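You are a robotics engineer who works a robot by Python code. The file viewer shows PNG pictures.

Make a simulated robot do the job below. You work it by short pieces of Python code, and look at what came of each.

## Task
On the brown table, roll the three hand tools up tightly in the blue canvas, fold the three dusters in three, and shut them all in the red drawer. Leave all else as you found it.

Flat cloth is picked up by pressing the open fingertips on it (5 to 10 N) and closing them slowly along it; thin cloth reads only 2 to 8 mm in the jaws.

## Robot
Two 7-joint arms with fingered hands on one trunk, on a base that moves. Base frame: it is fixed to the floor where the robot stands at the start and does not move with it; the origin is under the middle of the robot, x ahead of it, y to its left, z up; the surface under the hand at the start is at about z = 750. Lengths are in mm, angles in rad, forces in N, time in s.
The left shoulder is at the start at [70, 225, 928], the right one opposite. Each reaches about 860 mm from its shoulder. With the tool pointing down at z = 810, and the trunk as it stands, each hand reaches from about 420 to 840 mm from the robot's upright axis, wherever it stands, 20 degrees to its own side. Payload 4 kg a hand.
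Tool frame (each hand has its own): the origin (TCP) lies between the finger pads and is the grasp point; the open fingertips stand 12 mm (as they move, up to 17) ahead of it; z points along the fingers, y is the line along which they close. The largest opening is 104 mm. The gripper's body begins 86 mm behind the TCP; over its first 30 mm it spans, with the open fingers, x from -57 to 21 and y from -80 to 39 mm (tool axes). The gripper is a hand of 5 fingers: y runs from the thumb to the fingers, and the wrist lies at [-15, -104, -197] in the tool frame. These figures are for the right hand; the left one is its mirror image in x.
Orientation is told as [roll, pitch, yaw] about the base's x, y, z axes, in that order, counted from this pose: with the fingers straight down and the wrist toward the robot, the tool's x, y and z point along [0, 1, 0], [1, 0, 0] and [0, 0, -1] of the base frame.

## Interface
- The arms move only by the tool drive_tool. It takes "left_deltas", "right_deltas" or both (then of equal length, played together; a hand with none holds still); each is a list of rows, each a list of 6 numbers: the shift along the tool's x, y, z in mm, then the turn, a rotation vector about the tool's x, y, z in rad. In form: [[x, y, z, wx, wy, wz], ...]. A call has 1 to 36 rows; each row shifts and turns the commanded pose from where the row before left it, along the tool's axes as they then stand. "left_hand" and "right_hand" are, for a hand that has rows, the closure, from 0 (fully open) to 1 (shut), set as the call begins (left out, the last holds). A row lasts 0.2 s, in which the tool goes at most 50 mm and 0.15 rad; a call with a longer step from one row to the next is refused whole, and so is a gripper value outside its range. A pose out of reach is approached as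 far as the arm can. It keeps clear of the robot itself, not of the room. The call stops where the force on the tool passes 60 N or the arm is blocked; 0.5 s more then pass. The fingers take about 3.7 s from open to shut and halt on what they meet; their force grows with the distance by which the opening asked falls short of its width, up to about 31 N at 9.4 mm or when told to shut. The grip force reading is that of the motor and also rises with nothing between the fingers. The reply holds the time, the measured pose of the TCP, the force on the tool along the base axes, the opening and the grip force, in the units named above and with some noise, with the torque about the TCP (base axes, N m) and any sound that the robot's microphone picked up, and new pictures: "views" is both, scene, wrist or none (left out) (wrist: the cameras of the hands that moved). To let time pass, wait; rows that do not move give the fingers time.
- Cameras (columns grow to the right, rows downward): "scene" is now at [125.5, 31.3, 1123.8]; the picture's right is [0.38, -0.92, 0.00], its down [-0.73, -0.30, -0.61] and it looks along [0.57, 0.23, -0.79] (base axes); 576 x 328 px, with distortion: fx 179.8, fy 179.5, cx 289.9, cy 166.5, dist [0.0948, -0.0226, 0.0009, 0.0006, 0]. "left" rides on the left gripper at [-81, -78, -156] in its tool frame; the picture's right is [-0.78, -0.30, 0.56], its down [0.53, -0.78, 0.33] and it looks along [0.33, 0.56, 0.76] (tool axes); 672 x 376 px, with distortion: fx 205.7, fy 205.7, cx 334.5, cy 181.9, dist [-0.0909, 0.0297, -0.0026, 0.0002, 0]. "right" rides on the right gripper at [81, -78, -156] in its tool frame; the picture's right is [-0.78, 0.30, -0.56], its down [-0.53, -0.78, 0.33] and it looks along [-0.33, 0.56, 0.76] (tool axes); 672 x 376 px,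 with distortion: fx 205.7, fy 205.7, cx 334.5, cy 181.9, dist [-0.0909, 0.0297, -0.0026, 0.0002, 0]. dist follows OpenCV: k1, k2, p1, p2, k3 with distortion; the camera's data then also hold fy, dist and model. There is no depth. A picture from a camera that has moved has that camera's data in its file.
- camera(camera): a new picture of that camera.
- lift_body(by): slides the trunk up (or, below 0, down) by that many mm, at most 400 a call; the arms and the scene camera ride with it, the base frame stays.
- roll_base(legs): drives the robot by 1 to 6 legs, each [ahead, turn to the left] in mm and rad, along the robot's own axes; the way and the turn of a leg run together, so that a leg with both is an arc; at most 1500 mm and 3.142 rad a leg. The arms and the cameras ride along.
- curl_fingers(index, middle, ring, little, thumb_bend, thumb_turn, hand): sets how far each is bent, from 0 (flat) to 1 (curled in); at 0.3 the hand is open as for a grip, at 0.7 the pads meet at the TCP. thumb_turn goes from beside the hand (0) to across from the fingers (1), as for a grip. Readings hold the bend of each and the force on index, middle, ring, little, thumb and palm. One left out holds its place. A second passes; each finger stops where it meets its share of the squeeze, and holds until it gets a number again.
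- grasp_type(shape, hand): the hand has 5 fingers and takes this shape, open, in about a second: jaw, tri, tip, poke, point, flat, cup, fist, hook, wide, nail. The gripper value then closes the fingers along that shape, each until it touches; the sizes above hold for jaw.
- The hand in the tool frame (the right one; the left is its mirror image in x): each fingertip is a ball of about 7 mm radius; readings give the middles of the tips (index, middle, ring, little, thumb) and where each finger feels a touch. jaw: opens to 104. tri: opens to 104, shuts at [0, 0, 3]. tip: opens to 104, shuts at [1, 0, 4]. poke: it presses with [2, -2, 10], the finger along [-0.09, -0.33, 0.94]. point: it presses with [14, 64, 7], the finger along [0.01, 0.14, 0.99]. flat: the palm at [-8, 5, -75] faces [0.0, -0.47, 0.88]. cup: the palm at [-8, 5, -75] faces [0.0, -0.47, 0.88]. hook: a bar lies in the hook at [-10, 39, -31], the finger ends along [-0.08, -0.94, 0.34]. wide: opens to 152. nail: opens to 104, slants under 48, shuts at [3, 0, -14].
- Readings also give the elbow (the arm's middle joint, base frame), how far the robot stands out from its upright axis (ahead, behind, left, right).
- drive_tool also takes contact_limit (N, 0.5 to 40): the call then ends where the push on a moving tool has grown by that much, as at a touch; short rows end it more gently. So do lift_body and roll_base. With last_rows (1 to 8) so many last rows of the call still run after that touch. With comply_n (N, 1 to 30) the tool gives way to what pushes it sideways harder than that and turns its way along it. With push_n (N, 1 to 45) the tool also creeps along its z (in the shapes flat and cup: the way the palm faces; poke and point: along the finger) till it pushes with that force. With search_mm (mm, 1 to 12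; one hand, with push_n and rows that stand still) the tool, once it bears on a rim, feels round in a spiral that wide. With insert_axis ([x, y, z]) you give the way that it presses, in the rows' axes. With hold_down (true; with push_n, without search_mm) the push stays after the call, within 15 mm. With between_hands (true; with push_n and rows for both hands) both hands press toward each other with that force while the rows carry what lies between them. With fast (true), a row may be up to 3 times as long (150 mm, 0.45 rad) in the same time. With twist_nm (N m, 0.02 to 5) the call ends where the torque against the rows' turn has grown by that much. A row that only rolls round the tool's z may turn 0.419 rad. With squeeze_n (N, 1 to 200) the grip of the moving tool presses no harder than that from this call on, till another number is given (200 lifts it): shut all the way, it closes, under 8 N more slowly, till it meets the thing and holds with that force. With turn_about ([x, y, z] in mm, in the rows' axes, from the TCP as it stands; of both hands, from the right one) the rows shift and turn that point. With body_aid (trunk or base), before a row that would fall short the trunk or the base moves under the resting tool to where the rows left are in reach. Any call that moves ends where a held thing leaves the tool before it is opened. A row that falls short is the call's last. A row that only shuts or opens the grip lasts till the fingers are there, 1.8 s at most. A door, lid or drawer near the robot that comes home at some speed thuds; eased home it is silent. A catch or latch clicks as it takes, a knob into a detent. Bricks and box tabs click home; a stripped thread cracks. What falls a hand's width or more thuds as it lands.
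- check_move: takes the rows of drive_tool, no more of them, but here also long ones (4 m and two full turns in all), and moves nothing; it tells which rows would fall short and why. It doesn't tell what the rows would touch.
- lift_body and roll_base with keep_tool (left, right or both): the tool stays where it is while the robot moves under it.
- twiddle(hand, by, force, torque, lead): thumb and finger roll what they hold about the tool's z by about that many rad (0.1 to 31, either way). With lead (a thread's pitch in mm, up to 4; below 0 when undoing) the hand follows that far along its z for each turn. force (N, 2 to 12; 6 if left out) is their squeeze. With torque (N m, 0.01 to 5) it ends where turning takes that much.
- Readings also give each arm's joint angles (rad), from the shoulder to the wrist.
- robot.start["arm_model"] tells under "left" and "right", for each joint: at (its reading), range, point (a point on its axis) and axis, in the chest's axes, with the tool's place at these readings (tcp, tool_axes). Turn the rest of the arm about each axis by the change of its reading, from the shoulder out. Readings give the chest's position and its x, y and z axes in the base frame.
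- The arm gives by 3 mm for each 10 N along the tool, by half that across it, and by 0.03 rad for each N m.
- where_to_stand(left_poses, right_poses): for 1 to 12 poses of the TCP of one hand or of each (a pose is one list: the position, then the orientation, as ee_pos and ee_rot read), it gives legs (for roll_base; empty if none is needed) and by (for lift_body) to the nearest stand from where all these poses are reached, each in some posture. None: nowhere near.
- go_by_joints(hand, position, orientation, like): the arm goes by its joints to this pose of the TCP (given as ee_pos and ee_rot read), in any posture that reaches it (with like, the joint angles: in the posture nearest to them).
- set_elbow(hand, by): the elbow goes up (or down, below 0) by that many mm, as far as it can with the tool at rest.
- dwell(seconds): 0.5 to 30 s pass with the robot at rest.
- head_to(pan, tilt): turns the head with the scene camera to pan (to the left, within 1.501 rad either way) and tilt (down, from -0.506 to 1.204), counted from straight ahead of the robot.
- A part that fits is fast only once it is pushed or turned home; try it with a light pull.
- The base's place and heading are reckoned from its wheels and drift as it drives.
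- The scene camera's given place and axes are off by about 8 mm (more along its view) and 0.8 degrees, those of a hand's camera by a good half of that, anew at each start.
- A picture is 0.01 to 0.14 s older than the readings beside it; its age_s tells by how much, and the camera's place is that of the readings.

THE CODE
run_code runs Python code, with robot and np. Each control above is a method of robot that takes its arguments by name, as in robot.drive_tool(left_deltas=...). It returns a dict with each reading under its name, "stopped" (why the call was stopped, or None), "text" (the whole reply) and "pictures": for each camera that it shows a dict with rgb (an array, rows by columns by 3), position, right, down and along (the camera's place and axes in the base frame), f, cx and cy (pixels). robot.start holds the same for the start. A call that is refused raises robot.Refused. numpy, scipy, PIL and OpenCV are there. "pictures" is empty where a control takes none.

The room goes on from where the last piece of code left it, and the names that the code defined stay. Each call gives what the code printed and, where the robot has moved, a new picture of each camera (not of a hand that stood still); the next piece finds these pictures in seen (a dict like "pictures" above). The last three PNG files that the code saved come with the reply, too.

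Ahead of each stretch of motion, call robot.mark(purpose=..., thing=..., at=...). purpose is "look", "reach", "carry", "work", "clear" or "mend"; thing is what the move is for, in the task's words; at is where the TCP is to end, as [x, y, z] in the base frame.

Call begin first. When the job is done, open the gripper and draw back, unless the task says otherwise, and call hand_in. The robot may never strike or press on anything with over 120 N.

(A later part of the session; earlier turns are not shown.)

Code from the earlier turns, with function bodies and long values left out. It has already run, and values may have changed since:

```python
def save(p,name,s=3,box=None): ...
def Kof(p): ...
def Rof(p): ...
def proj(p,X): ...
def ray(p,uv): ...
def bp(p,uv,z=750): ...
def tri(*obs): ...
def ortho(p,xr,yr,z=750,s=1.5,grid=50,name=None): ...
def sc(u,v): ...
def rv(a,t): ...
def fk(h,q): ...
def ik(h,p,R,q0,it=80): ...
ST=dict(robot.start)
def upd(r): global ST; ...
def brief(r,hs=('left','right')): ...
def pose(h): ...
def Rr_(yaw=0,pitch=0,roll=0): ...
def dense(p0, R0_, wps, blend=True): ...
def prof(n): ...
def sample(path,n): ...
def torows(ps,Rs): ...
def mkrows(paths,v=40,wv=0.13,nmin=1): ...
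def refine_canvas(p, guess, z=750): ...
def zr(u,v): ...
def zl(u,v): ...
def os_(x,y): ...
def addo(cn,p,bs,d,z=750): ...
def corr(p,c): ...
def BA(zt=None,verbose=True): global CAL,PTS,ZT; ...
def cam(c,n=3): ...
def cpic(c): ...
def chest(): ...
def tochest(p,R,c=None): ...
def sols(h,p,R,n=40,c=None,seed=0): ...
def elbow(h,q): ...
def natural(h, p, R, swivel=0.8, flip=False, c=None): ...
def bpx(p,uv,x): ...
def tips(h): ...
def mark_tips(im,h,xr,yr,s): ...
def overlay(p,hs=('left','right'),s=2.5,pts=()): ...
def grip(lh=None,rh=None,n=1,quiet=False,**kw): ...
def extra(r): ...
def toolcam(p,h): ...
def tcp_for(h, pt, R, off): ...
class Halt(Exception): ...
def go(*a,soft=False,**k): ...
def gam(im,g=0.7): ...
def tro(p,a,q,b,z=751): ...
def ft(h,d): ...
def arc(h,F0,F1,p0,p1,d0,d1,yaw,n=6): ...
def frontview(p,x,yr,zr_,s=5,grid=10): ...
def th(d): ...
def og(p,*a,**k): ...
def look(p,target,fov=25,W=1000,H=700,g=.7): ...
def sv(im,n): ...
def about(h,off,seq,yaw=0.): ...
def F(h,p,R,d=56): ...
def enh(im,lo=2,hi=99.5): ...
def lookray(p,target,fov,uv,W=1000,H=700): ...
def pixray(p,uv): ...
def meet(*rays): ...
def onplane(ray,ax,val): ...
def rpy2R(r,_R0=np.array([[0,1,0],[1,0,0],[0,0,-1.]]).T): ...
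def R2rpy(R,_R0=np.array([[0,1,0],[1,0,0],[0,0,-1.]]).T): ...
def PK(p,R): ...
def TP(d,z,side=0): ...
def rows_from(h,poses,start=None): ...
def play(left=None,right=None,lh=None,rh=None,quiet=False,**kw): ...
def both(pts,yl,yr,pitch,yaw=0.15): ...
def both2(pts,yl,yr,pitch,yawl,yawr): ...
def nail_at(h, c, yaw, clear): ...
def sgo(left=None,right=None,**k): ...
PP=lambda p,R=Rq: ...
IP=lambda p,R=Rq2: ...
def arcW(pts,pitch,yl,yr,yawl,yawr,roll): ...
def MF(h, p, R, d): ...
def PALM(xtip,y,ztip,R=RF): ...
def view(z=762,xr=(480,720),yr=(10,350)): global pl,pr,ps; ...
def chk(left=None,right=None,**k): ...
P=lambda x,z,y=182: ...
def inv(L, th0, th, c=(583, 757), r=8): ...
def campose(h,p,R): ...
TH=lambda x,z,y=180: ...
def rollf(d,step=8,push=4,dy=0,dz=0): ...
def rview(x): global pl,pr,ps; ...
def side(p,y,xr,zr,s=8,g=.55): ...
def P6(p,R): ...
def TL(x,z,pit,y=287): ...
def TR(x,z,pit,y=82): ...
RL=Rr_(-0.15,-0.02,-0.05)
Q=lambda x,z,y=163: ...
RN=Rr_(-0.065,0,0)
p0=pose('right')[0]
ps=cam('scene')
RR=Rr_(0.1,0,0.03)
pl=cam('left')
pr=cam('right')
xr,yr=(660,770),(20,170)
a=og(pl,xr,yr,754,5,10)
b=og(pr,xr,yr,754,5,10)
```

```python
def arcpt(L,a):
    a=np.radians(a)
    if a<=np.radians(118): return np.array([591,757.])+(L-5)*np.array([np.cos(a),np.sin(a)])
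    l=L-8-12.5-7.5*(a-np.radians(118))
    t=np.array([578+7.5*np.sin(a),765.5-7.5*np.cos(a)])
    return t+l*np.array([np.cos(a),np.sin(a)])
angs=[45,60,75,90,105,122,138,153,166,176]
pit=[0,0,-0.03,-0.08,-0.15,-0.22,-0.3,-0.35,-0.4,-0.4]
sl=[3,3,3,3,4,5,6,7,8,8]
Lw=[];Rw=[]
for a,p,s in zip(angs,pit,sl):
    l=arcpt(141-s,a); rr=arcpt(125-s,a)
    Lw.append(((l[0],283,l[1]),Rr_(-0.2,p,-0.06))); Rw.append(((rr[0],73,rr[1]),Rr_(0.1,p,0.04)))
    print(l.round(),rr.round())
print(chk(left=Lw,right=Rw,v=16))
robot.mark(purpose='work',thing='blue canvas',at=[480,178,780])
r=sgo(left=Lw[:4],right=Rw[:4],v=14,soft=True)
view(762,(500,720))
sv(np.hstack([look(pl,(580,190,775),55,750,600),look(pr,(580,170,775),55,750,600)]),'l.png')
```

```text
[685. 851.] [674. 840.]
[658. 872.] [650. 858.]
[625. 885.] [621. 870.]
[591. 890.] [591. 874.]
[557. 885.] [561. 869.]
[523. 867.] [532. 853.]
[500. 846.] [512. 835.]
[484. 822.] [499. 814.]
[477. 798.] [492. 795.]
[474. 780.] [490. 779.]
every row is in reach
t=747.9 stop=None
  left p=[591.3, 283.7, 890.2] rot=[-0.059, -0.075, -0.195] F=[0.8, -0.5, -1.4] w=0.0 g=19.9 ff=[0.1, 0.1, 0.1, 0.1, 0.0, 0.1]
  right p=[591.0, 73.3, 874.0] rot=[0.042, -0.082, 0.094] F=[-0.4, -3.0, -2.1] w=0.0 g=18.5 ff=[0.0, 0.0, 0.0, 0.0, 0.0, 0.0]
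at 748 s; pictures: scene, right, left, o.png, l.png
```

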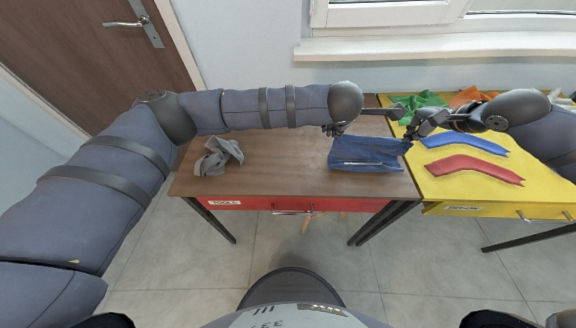

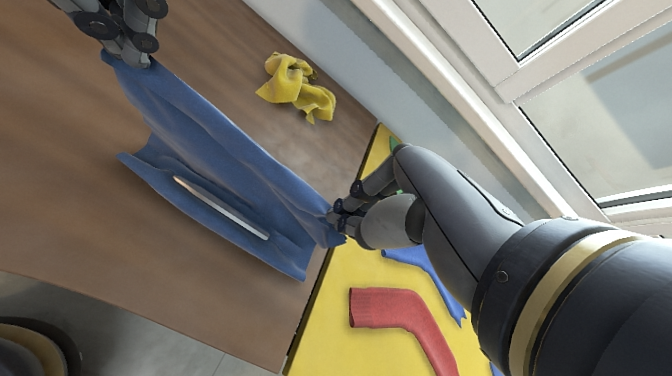

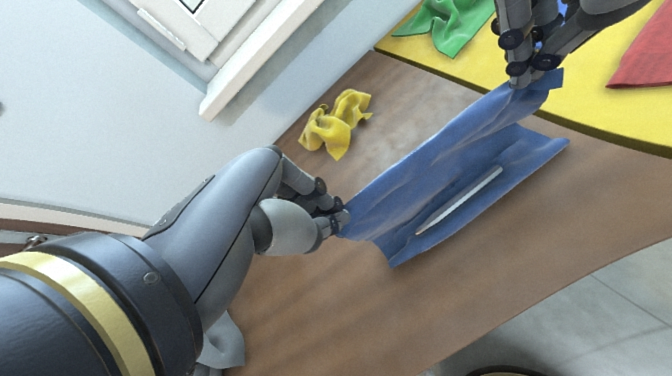

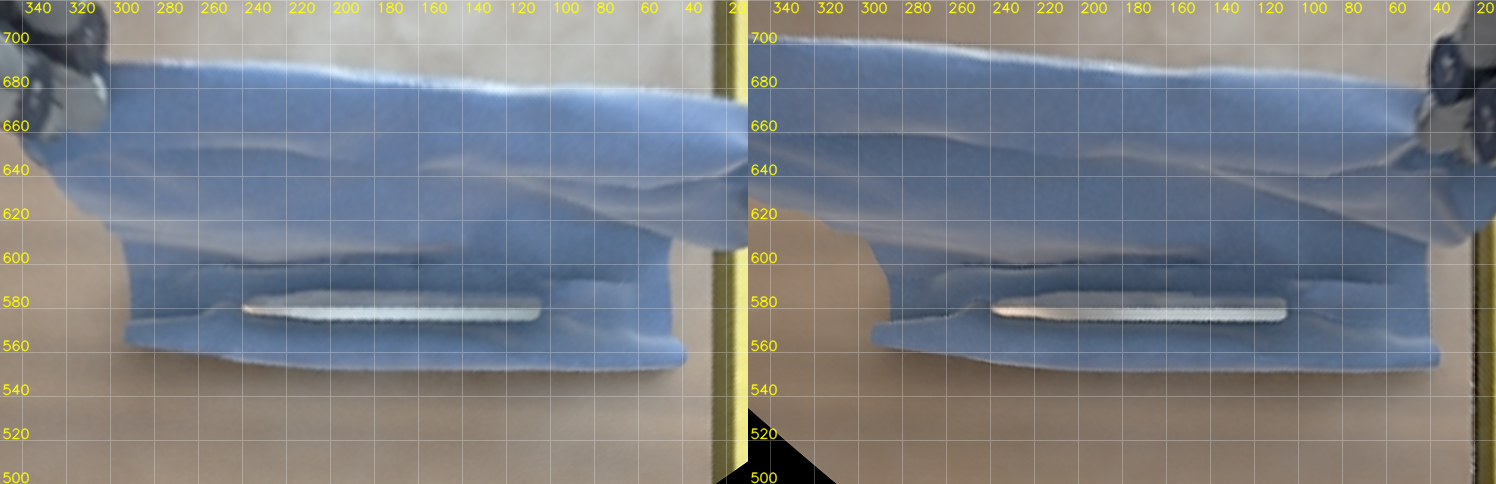

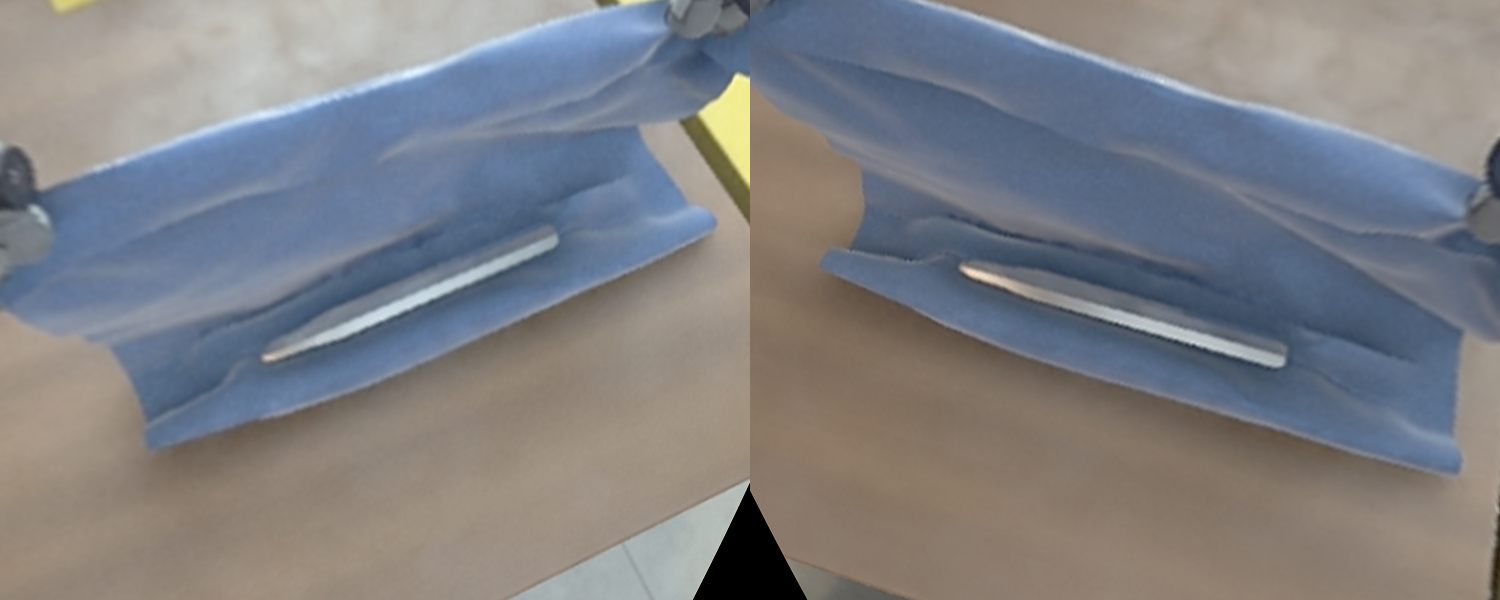

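```python
Lw=[];Rw=[]
for a,p,s in list(zip(angs,pit,sl))[4:]:
    l=arcpt(142-s,a); rr=arcpt(133-s,a)
    Lw.append(((l[0],283,l[1]),Rr_(-0.2,p,-0.06))); Rw.append(((rr[0],73,rr[1]),Rr_(0.1,p,0.04)))
r=sgo(left=Lw,right=Rw,v=14,soft=True)
view(768,(440,660))
sv(np.hstack([look(pl,(560,190,765),60,750,600),look(pr,(560,170,765),60,750,600)]),'l.png')
sv(og(ps,(440,660),(10,350),762,3,20),'s.png');print(pl['position'],pr['position'])
```

```text
t=751.5 stop=None
  left p=[472.6, 282.9, 778.9] rot=[-0.061, -0.403, -0.201] F=[1.2, 0.0, 0.9] w=0.0 g=20.1 ff=[0.0, 0.0, 0.0, 0.0, 0.1, 0.0]
  right p=[481.7, 72.8, 779.6] rot=[0.037, -0.394, 0.105] F=[0.1, -1.3, -1.2] w=0.0 g=18.8 ff=[0.1, 0.0, 0.0, 0.1, 0.1, 0.0]
[329.4823293  238.74431552 897.33064708] [335.91991027 138.47546898 898.26052689]
at 752 s; pictures: scene, right, left, o.png, l.png, s.png
```

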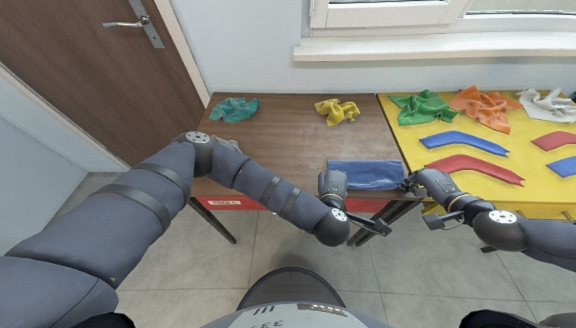

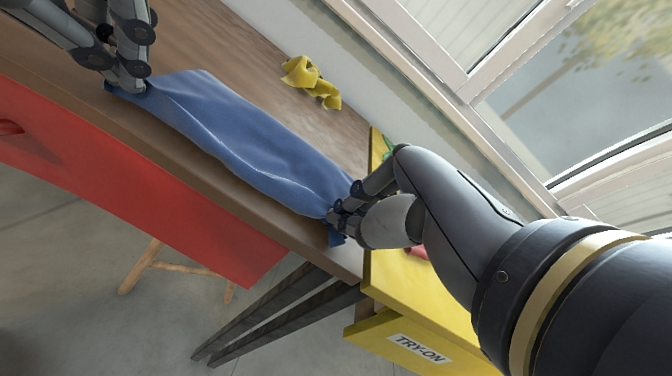

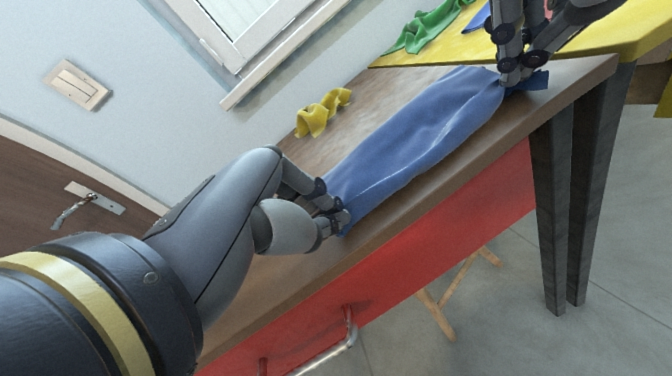

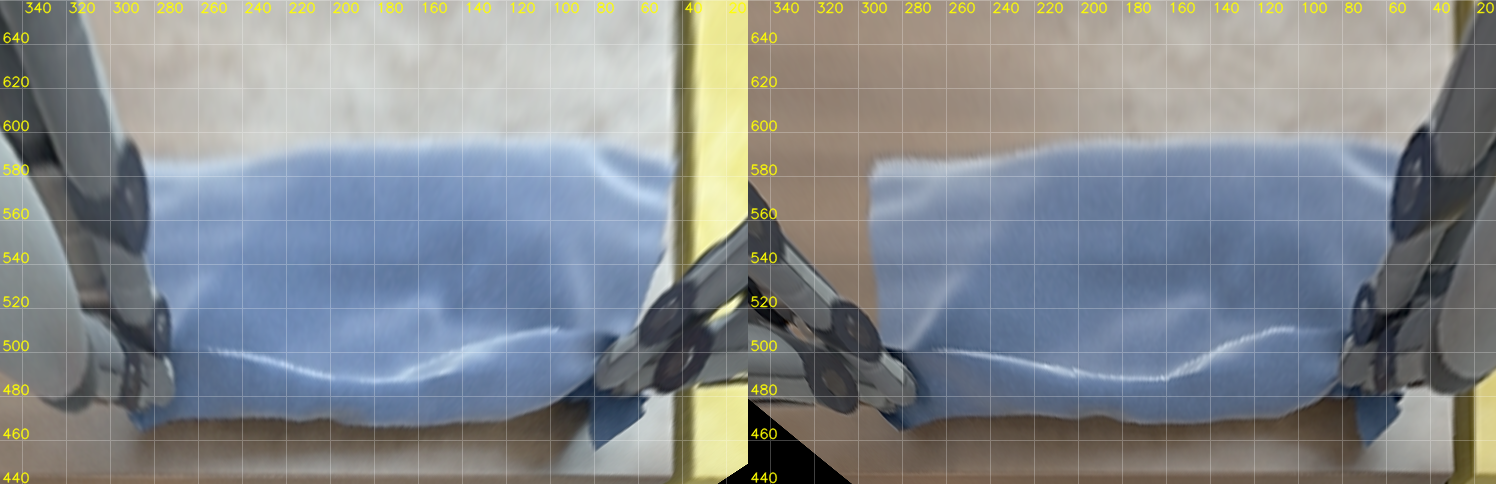

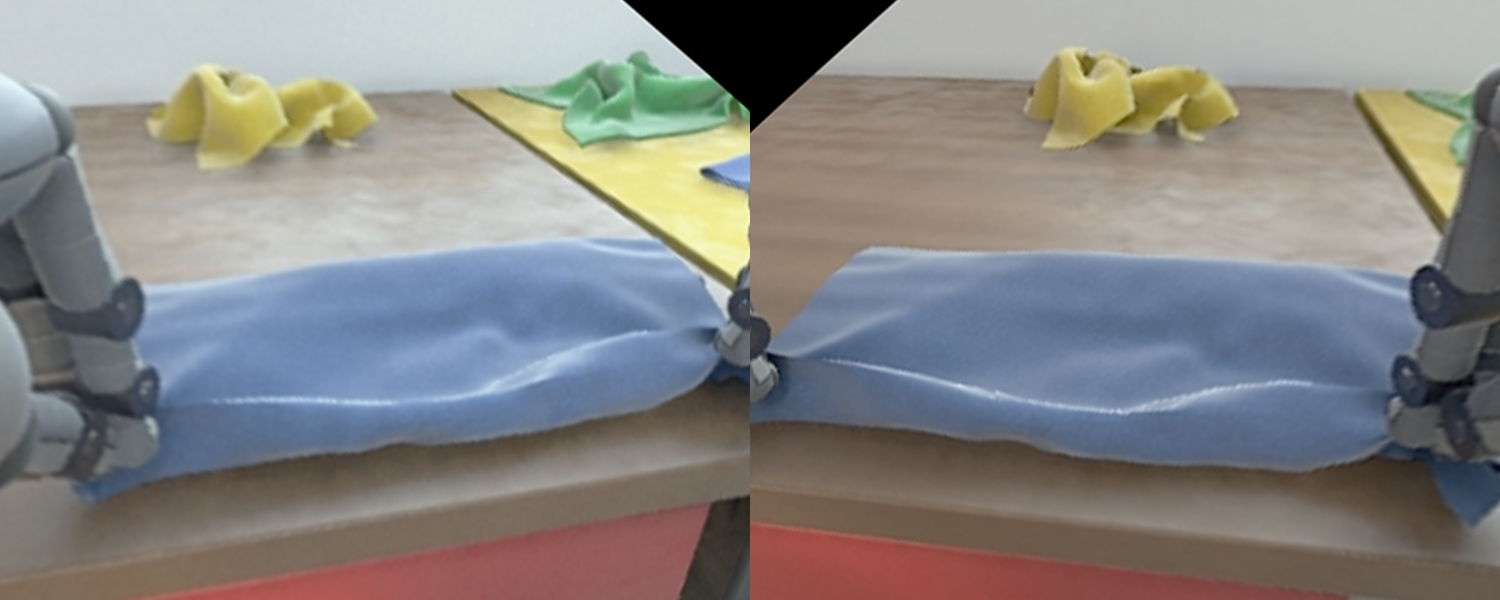

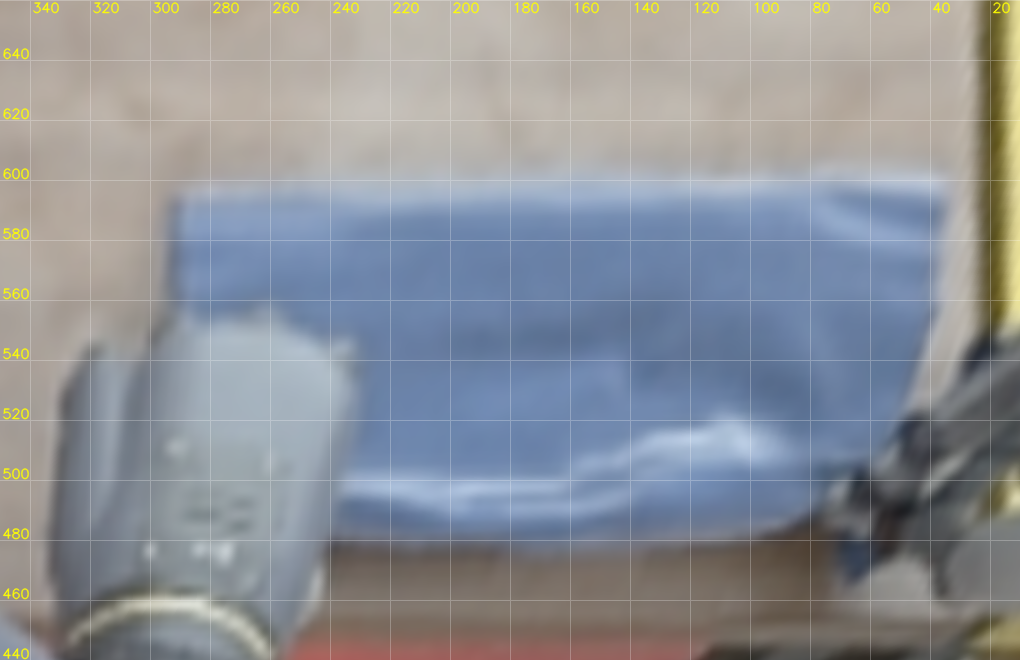

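```python
RLp=Rr_(-0.2,-0.4,-0.06);RRp=Rr_(0.1,-0.4,0.04)
r=sgo(left=[((466,283,776),RLp)],right=[((472,73,776),RRp)],v=4,soft=True)
view(768,(440,660))
sv(np.hstack([look(pl,(560,190,765),60,750,600),look(pr,(560,170,765),60,750,600)]),'l.png')
sv(og(ps,(440,660),(10,350),762,3,20),'s.png')
```

```text
t=752.7 stop=None
  left p=[466.7, 282.2, 776.0] rot=[-0.061, -0.403, -0.201] F=[1.2, -0.8, -1.1] w=0.0 g=19.9 ff=[0.1, 0.0, 0.0, 0.0, 0.1, 0.0]
  right p=[472.0, 72.9, 776.4] rot=[0.037, -0.403, 0.105] F=[-0.7, -1.3, -0.1] w=0.0 g=18.2 ff=[0.1, 0.0, 0.1, 0.0, 0.0, 0.1]
at 753 s; pictures: scene, right, left, o.png, l.png, s.png
```

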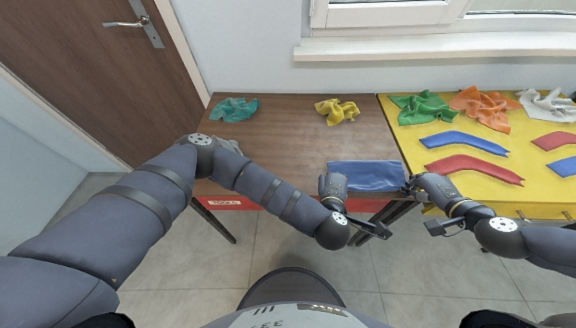

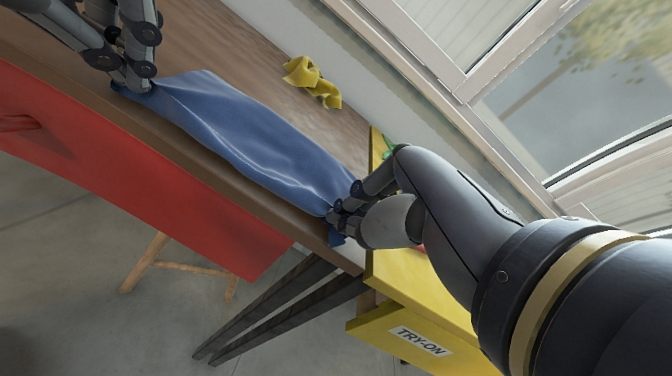

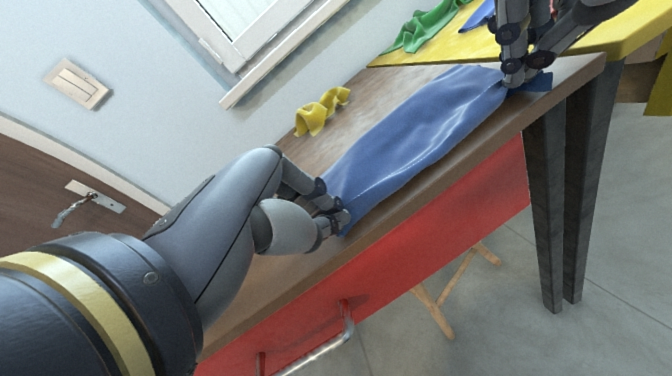

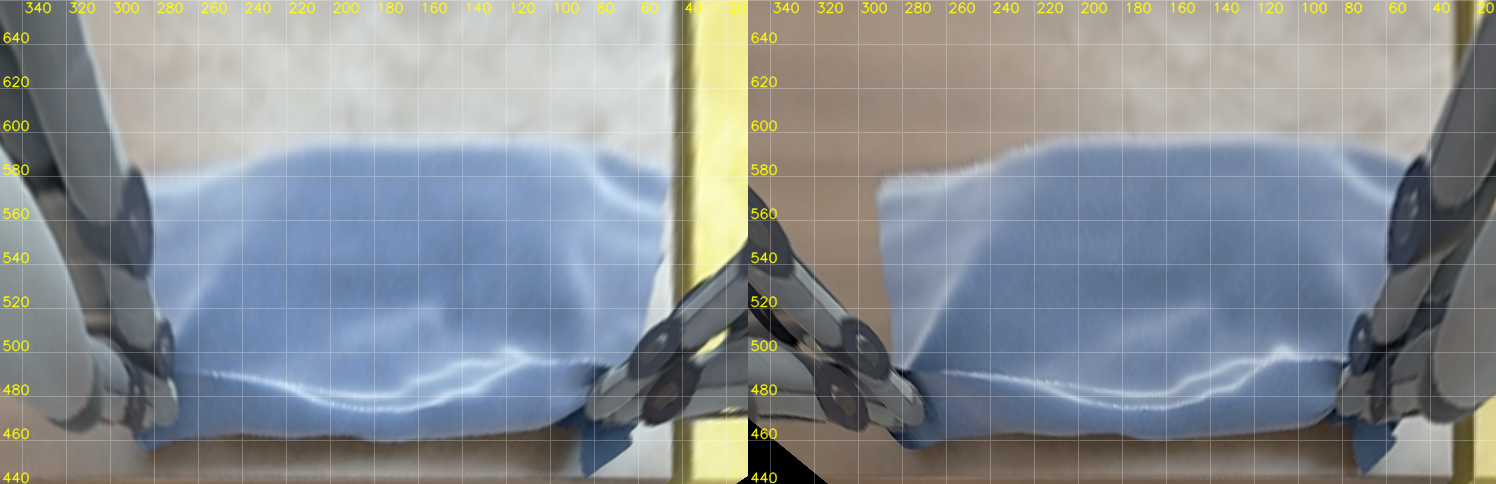

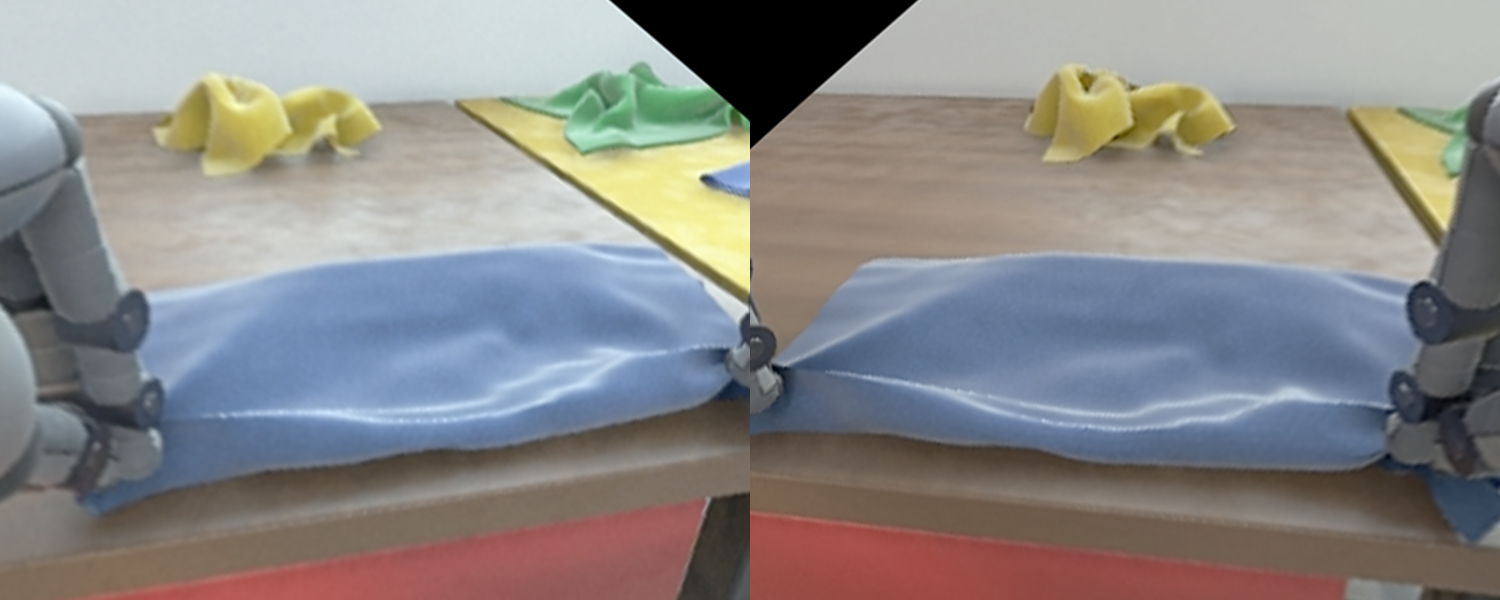

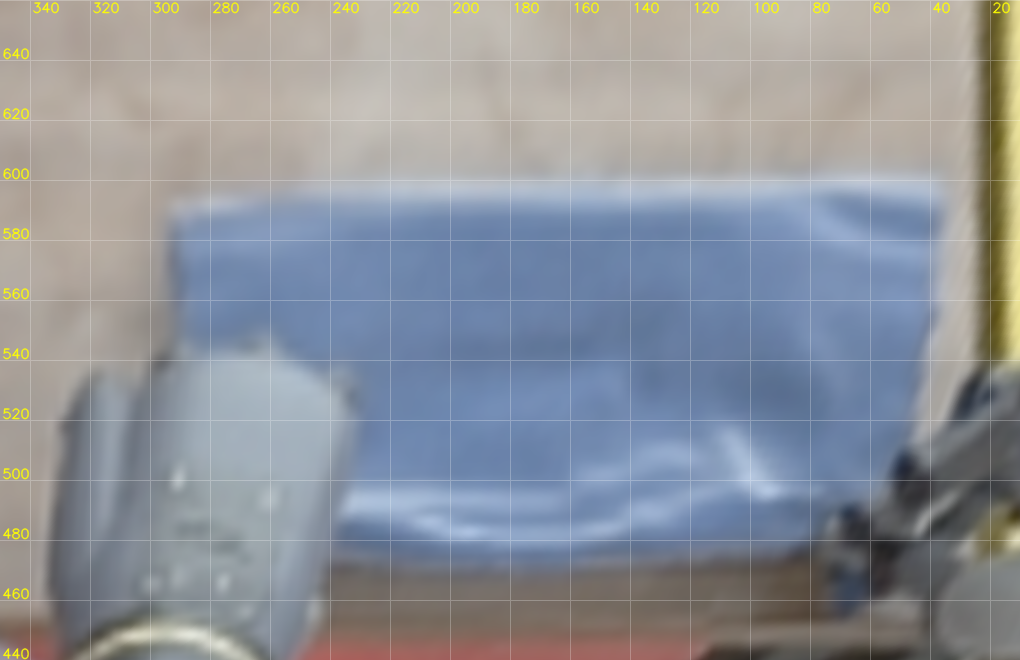

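```python
robot.mark(purpose='reach',thing='blue canvas',at=[570,172,805])
r=grip(lh=0.72,rh=0.72,n=3,squeeze_n=200)
RL=Rr_(-0.12,0,-0.06);RR=Rr_(0.1,0,0.06)
r=sgo(left=[((460,284,790),RLp),((490,284,812),Rr_(-0.16,-0.25,-0.06)),((572,277,812),RL)],right=[((466,72,790),RRp),((495,68,812),Rr_(0.1,-0.25,0.05)),((572,62,812),RR)],v=18,lh=0.52,rh=0.52,soft=True)
pl=cam('left');pr=cam('right');ps=cam('scene')
xr,yr=(450,630),(10,330)
a=og(pl,xr,yr,757,4,10);b=og(pr,xr,yr,757,4,10)
for im in(a,b): mark_tips(im,'left',xr,yr,4);mark_tips(im,'right',xr,yr,4)
sv(a,'a.png');sv(b,'b.png');print(tips('left').round(1));print(tips('right').round(1))
sv(np.hstack([look(pl,(570,70,760),25,750,500),look(pr,(570,280,760),25,750,500)]),'l.png')
```

```text
t=754.4 stop=None
  left p=[466.8, 282.3, 776.0] rot=[-0.061, -0.403, -0.201] F=[1.2, -0.8, -1.2] w=29.8 g=0.2 ff=[0.1, 0.0, 0.1, 0.0, 0.1, 0.0]
  right p=[472.1, 72.7, 776.4] rot=[0.037, -0.403, 0.105] F=[-0.7, -1.3, -0.1] w=27.6 g=0.0 ff=[0.0, 0.1, 0.1, 0.1, 0.1, 0.1]
   >> left_mean force: [1.21, -0.84, -1.11]
   >> right_mean force: [-0.61, -1.33, -0.15]
t=757.6 stop=None
  left p=[571.9, 277.9, 812.7] rot=[-0.061, -0.002, -0.117] F=[0.5, 0.6, 0.1] w=49.3 g=0.1 ff=[0.0, 0.0, 0.0, 0.0, 0.0, 0.0]
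  right p=[571.8, 61.8, 811.7] rot=[0.065, -0.003, 0.094] F=[0.3, -1.2, -0.3] w=49.0 g=0.0 ff=[0.0, 0.0, 0.0, 0.1, 0.0, 0.1]
[[602.5 268.1 809.3]
 [606.1 285.2 808. ]
 [606.8 302.5 809.8]
 [611.6 316.9 822.9]
 [539.3 281.4 809.3]]
[[603.4  70.8 808.4]
 [604.   54.6 807.2]
 [605.8  37.8 809.3]
 [609.3  22.8 820.7]
 [539.4  58.5 808.3]]
at 758 s; pictures: scene, right, left, a.png, b.png, l.png
```

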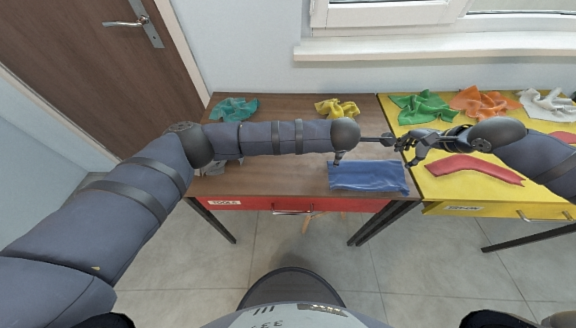

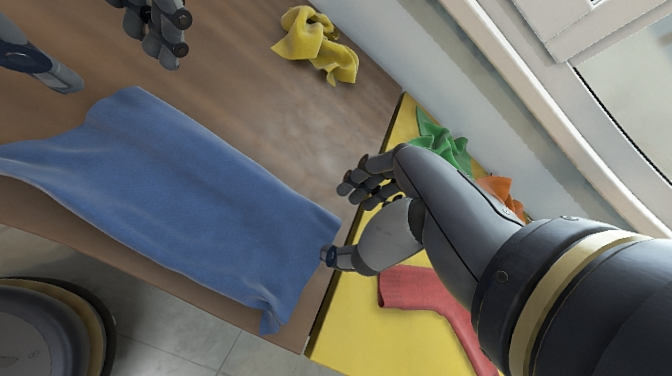

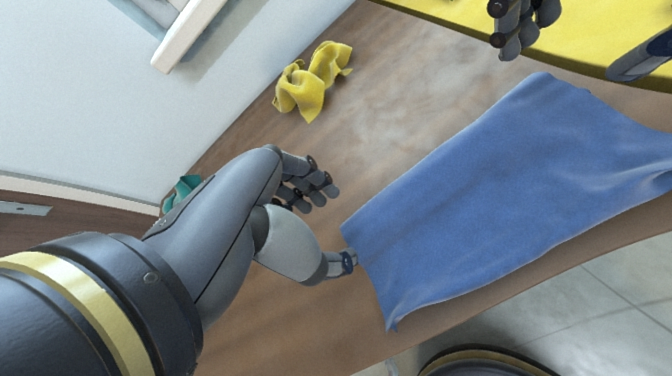

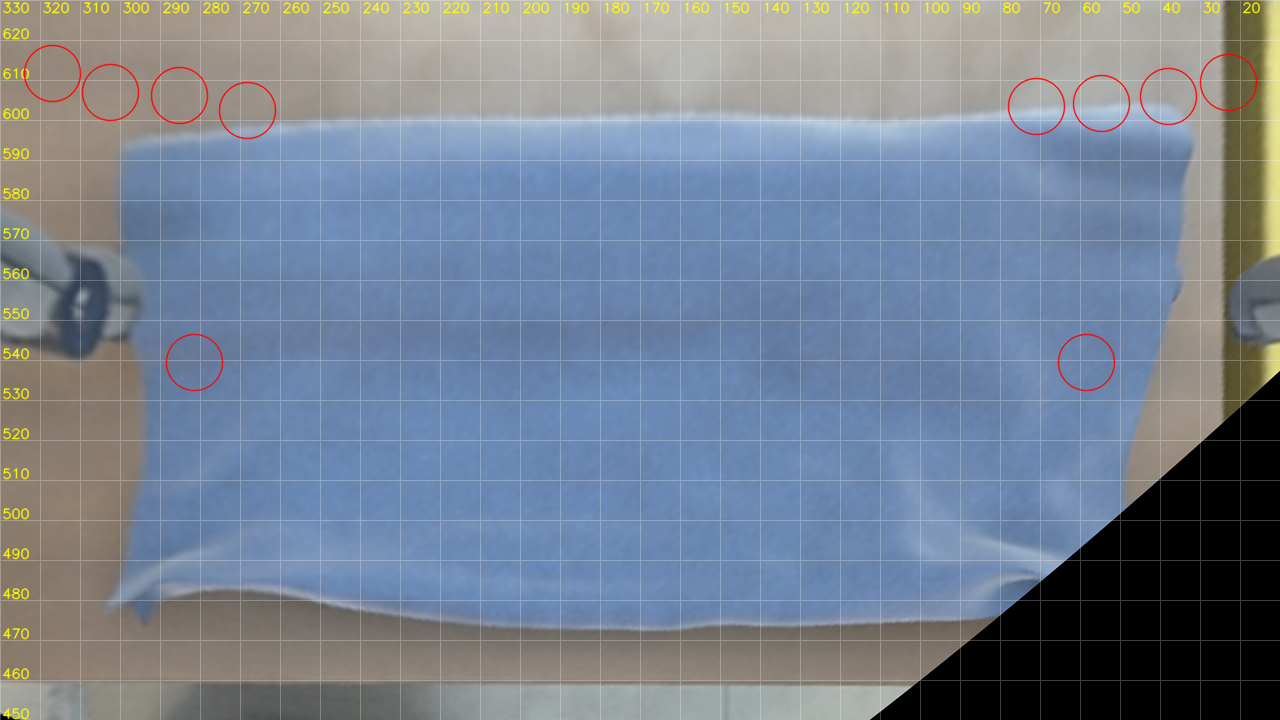

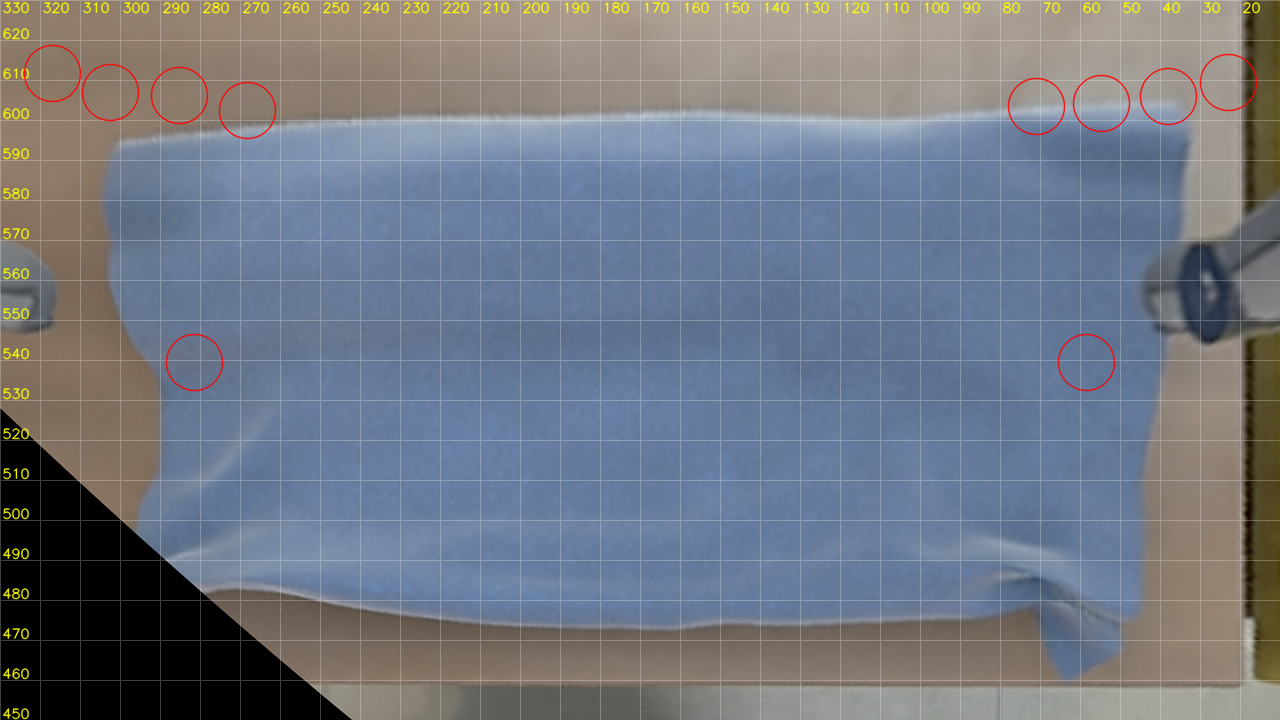

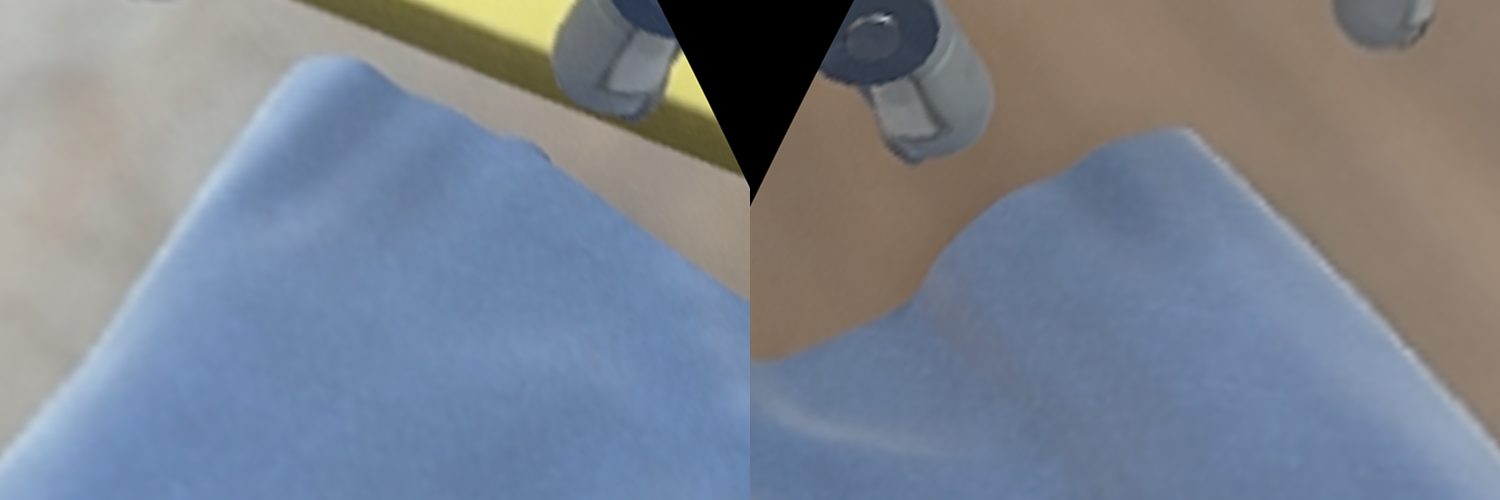

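```python
RL=Rr_(-0.1,0,-0.04);RR=Rr_(0.08,0,0.04)
r=sgo(left=[((575,276,785),RL),((575,276,763),RL)],right=[((577,62,785),RR),((577,62,763),RR)],v=9,soft=True)
r=grip(lh=1.0,rh=1.0,n=10,push_n=3.5,squeeze_n=25)
print(tips('left').round(1));print(tips('right').round(1))
pl=cam('left');pr=cam('right');ps=cam('scene')
xr,yr=(450,630),(10,330)
sv(np.hstack([og(pl,xr,yr,760,2.3,20),og(pr,xr,yr,760,2.3,20)]),'a.png')
sv(np.hstack([look(pl,(570,170,760),75,750,600),look(pr,(570,170,760),75,750,600)]),'l.png')
```

```text
t=759.5 stop=None
  left p=[574.9, 275.2, 762.8] rot=[-0.038, 0.002, -0.099] F=[0.6, -0.3, 0.8] w=49.3 g=0.0 ff=[0.1, 0.3, 0.1, 0.0, 0.0, 0.0]
  right p=[577.3, 61.4, 763.1] rot=[0.042, -0.002, 0.086] F=[-2.2, -2.0, 0.9] w=49.0 g=0.1 ff=[0.0, 0.0, 0.1, 0.1, 0.0, 0.0]
   >> left_touch: [-, [15.1, 31.1, 11.9], -, -, -]
t=764.2 stop=None
  left p=[574.2, 275.5, 763.1] rot=[-0.04, -0.002, -0.101] F=[1.2, -2.0, 3.6] w=0.0 g=24.5 ff=[0.0, 0.5, 0.1, 0.1, 0.0, 0.0]
  right p=[576.4, 62.3, 763.7] rot=[0.042, -0.003, 0.086] F=[0.3, 0.2, 3.9] w=0.0 g=24.7 ff=[0.1, 0.1, 0.1, 0.0, 0.0, 0.0]
   >> left_mean force: [0.74, -0.45, 3.52]
   >> left_touch: [-, [10.4, 2.1, 12.3], -, -, -]
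   >> right_mean force: [-0.05, -0.37, 4.06]
[[576.5 267.7 758.7]
 [577.9 282.  759. ]
 [576.7 303.7 761.3]
 [580.8 318.5 774.1]
 [564.2 274.7 759.7]]
[[581.   70.3 759. ]
 [578.8  49.5 759.5]
 [577.9  36.1 761.4]
 [581.9  20.1 773.6]
 [570.1  60.8 759.3]]
at 764 s; pictures: scene, right, left, a.png, l.png
```

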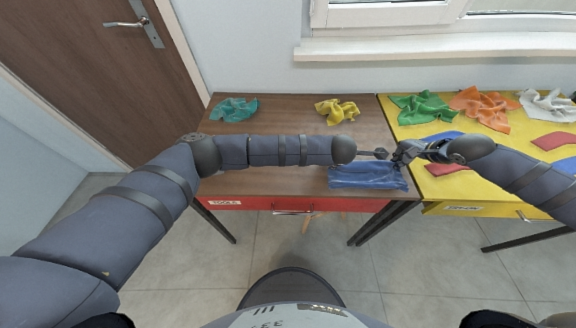

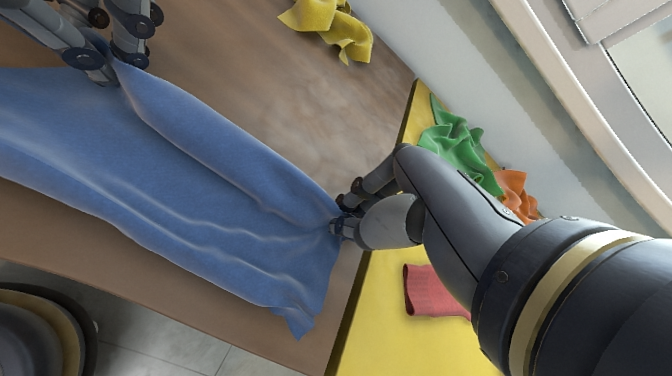

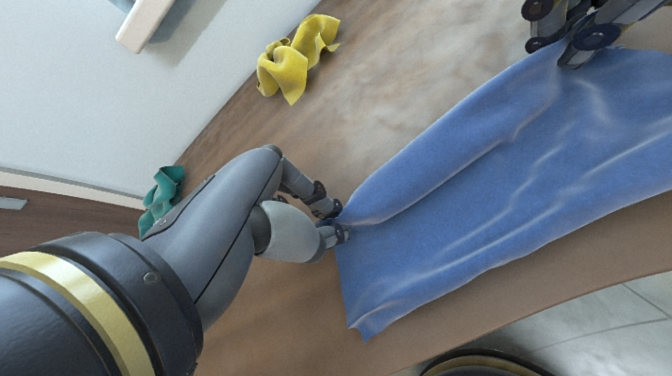

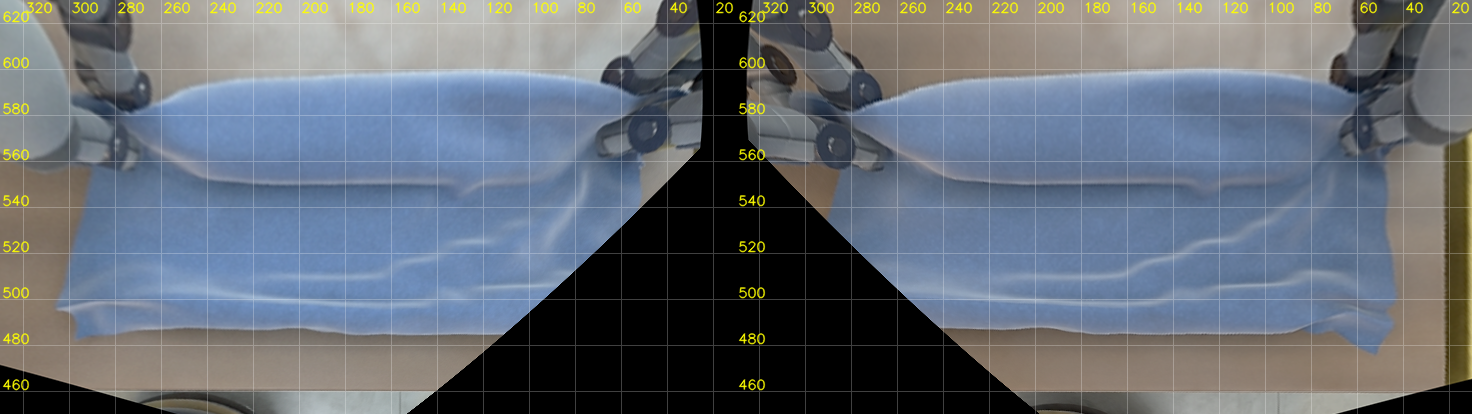

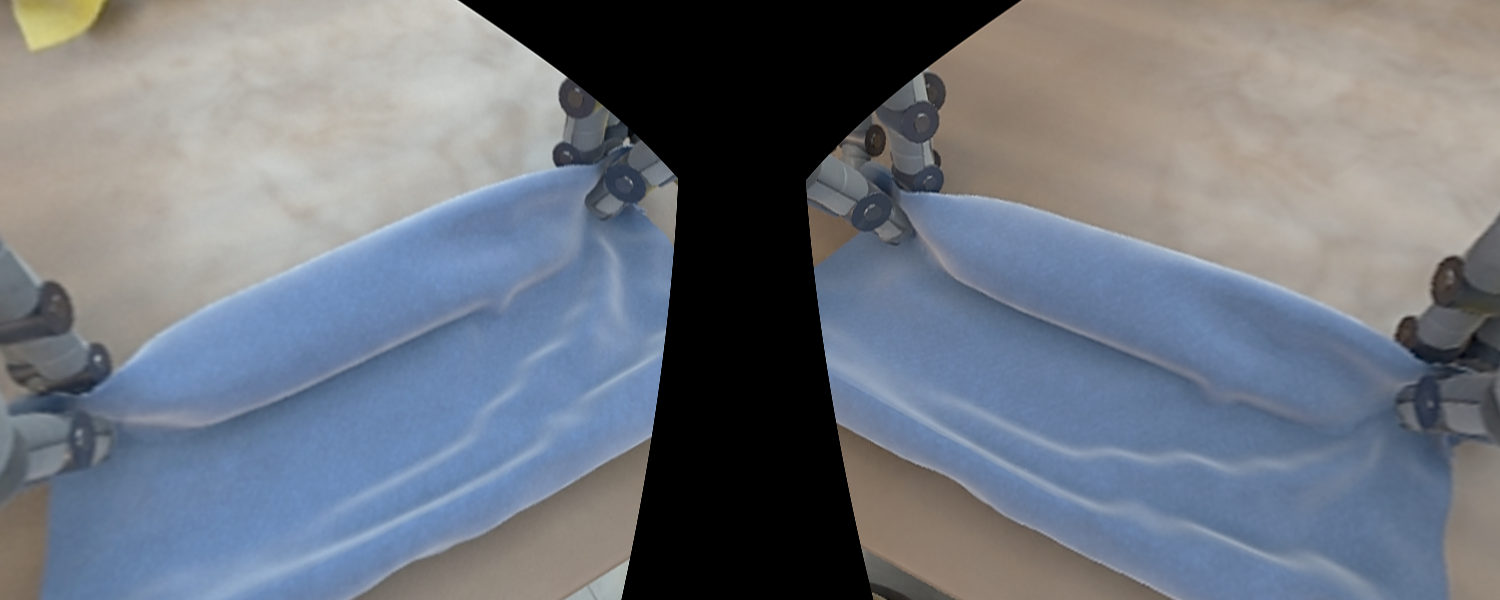

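```python
robot.mark(purpose='work',thing='blue canvas',at=[600,170,880])
r=sgo(left=[((574.5,274.5,800),RL)],right=[((576.5,63.5,800),RR)],v=7,soft=True)
pl=cam('left');pr=cam('right');ps=cam('scene')
sv(np.hstack([look(pl,(570,170,785),75,750,600),look(pr,(570,170,785),75,750,600)]),'l.png')
sv(look(ps,(570,170,785),32),'s.png')
```

```text
t=766.0 stop=None
  left p=[575.9, 274.0, 797.9] rot=[-0.038, 0.0, -0.099] F=[1.9, -0.5, -1.2] w=0.0 g=24.6 ff=[0.1, 0.0, 0.0, 0.0, 0.0, 0.1]
  right p=[577.9, 62.5, 799.2] rot=[0.037, 0.005, 0.075] F=[-2.1, 0.8, -2.5] w=0.0 g=24.5 ff=[0.0, 0.0, 0.0, 0.0, 0.0, 0.1]
at 768 s; pictures: scene, right, left, l.png, s.png
```

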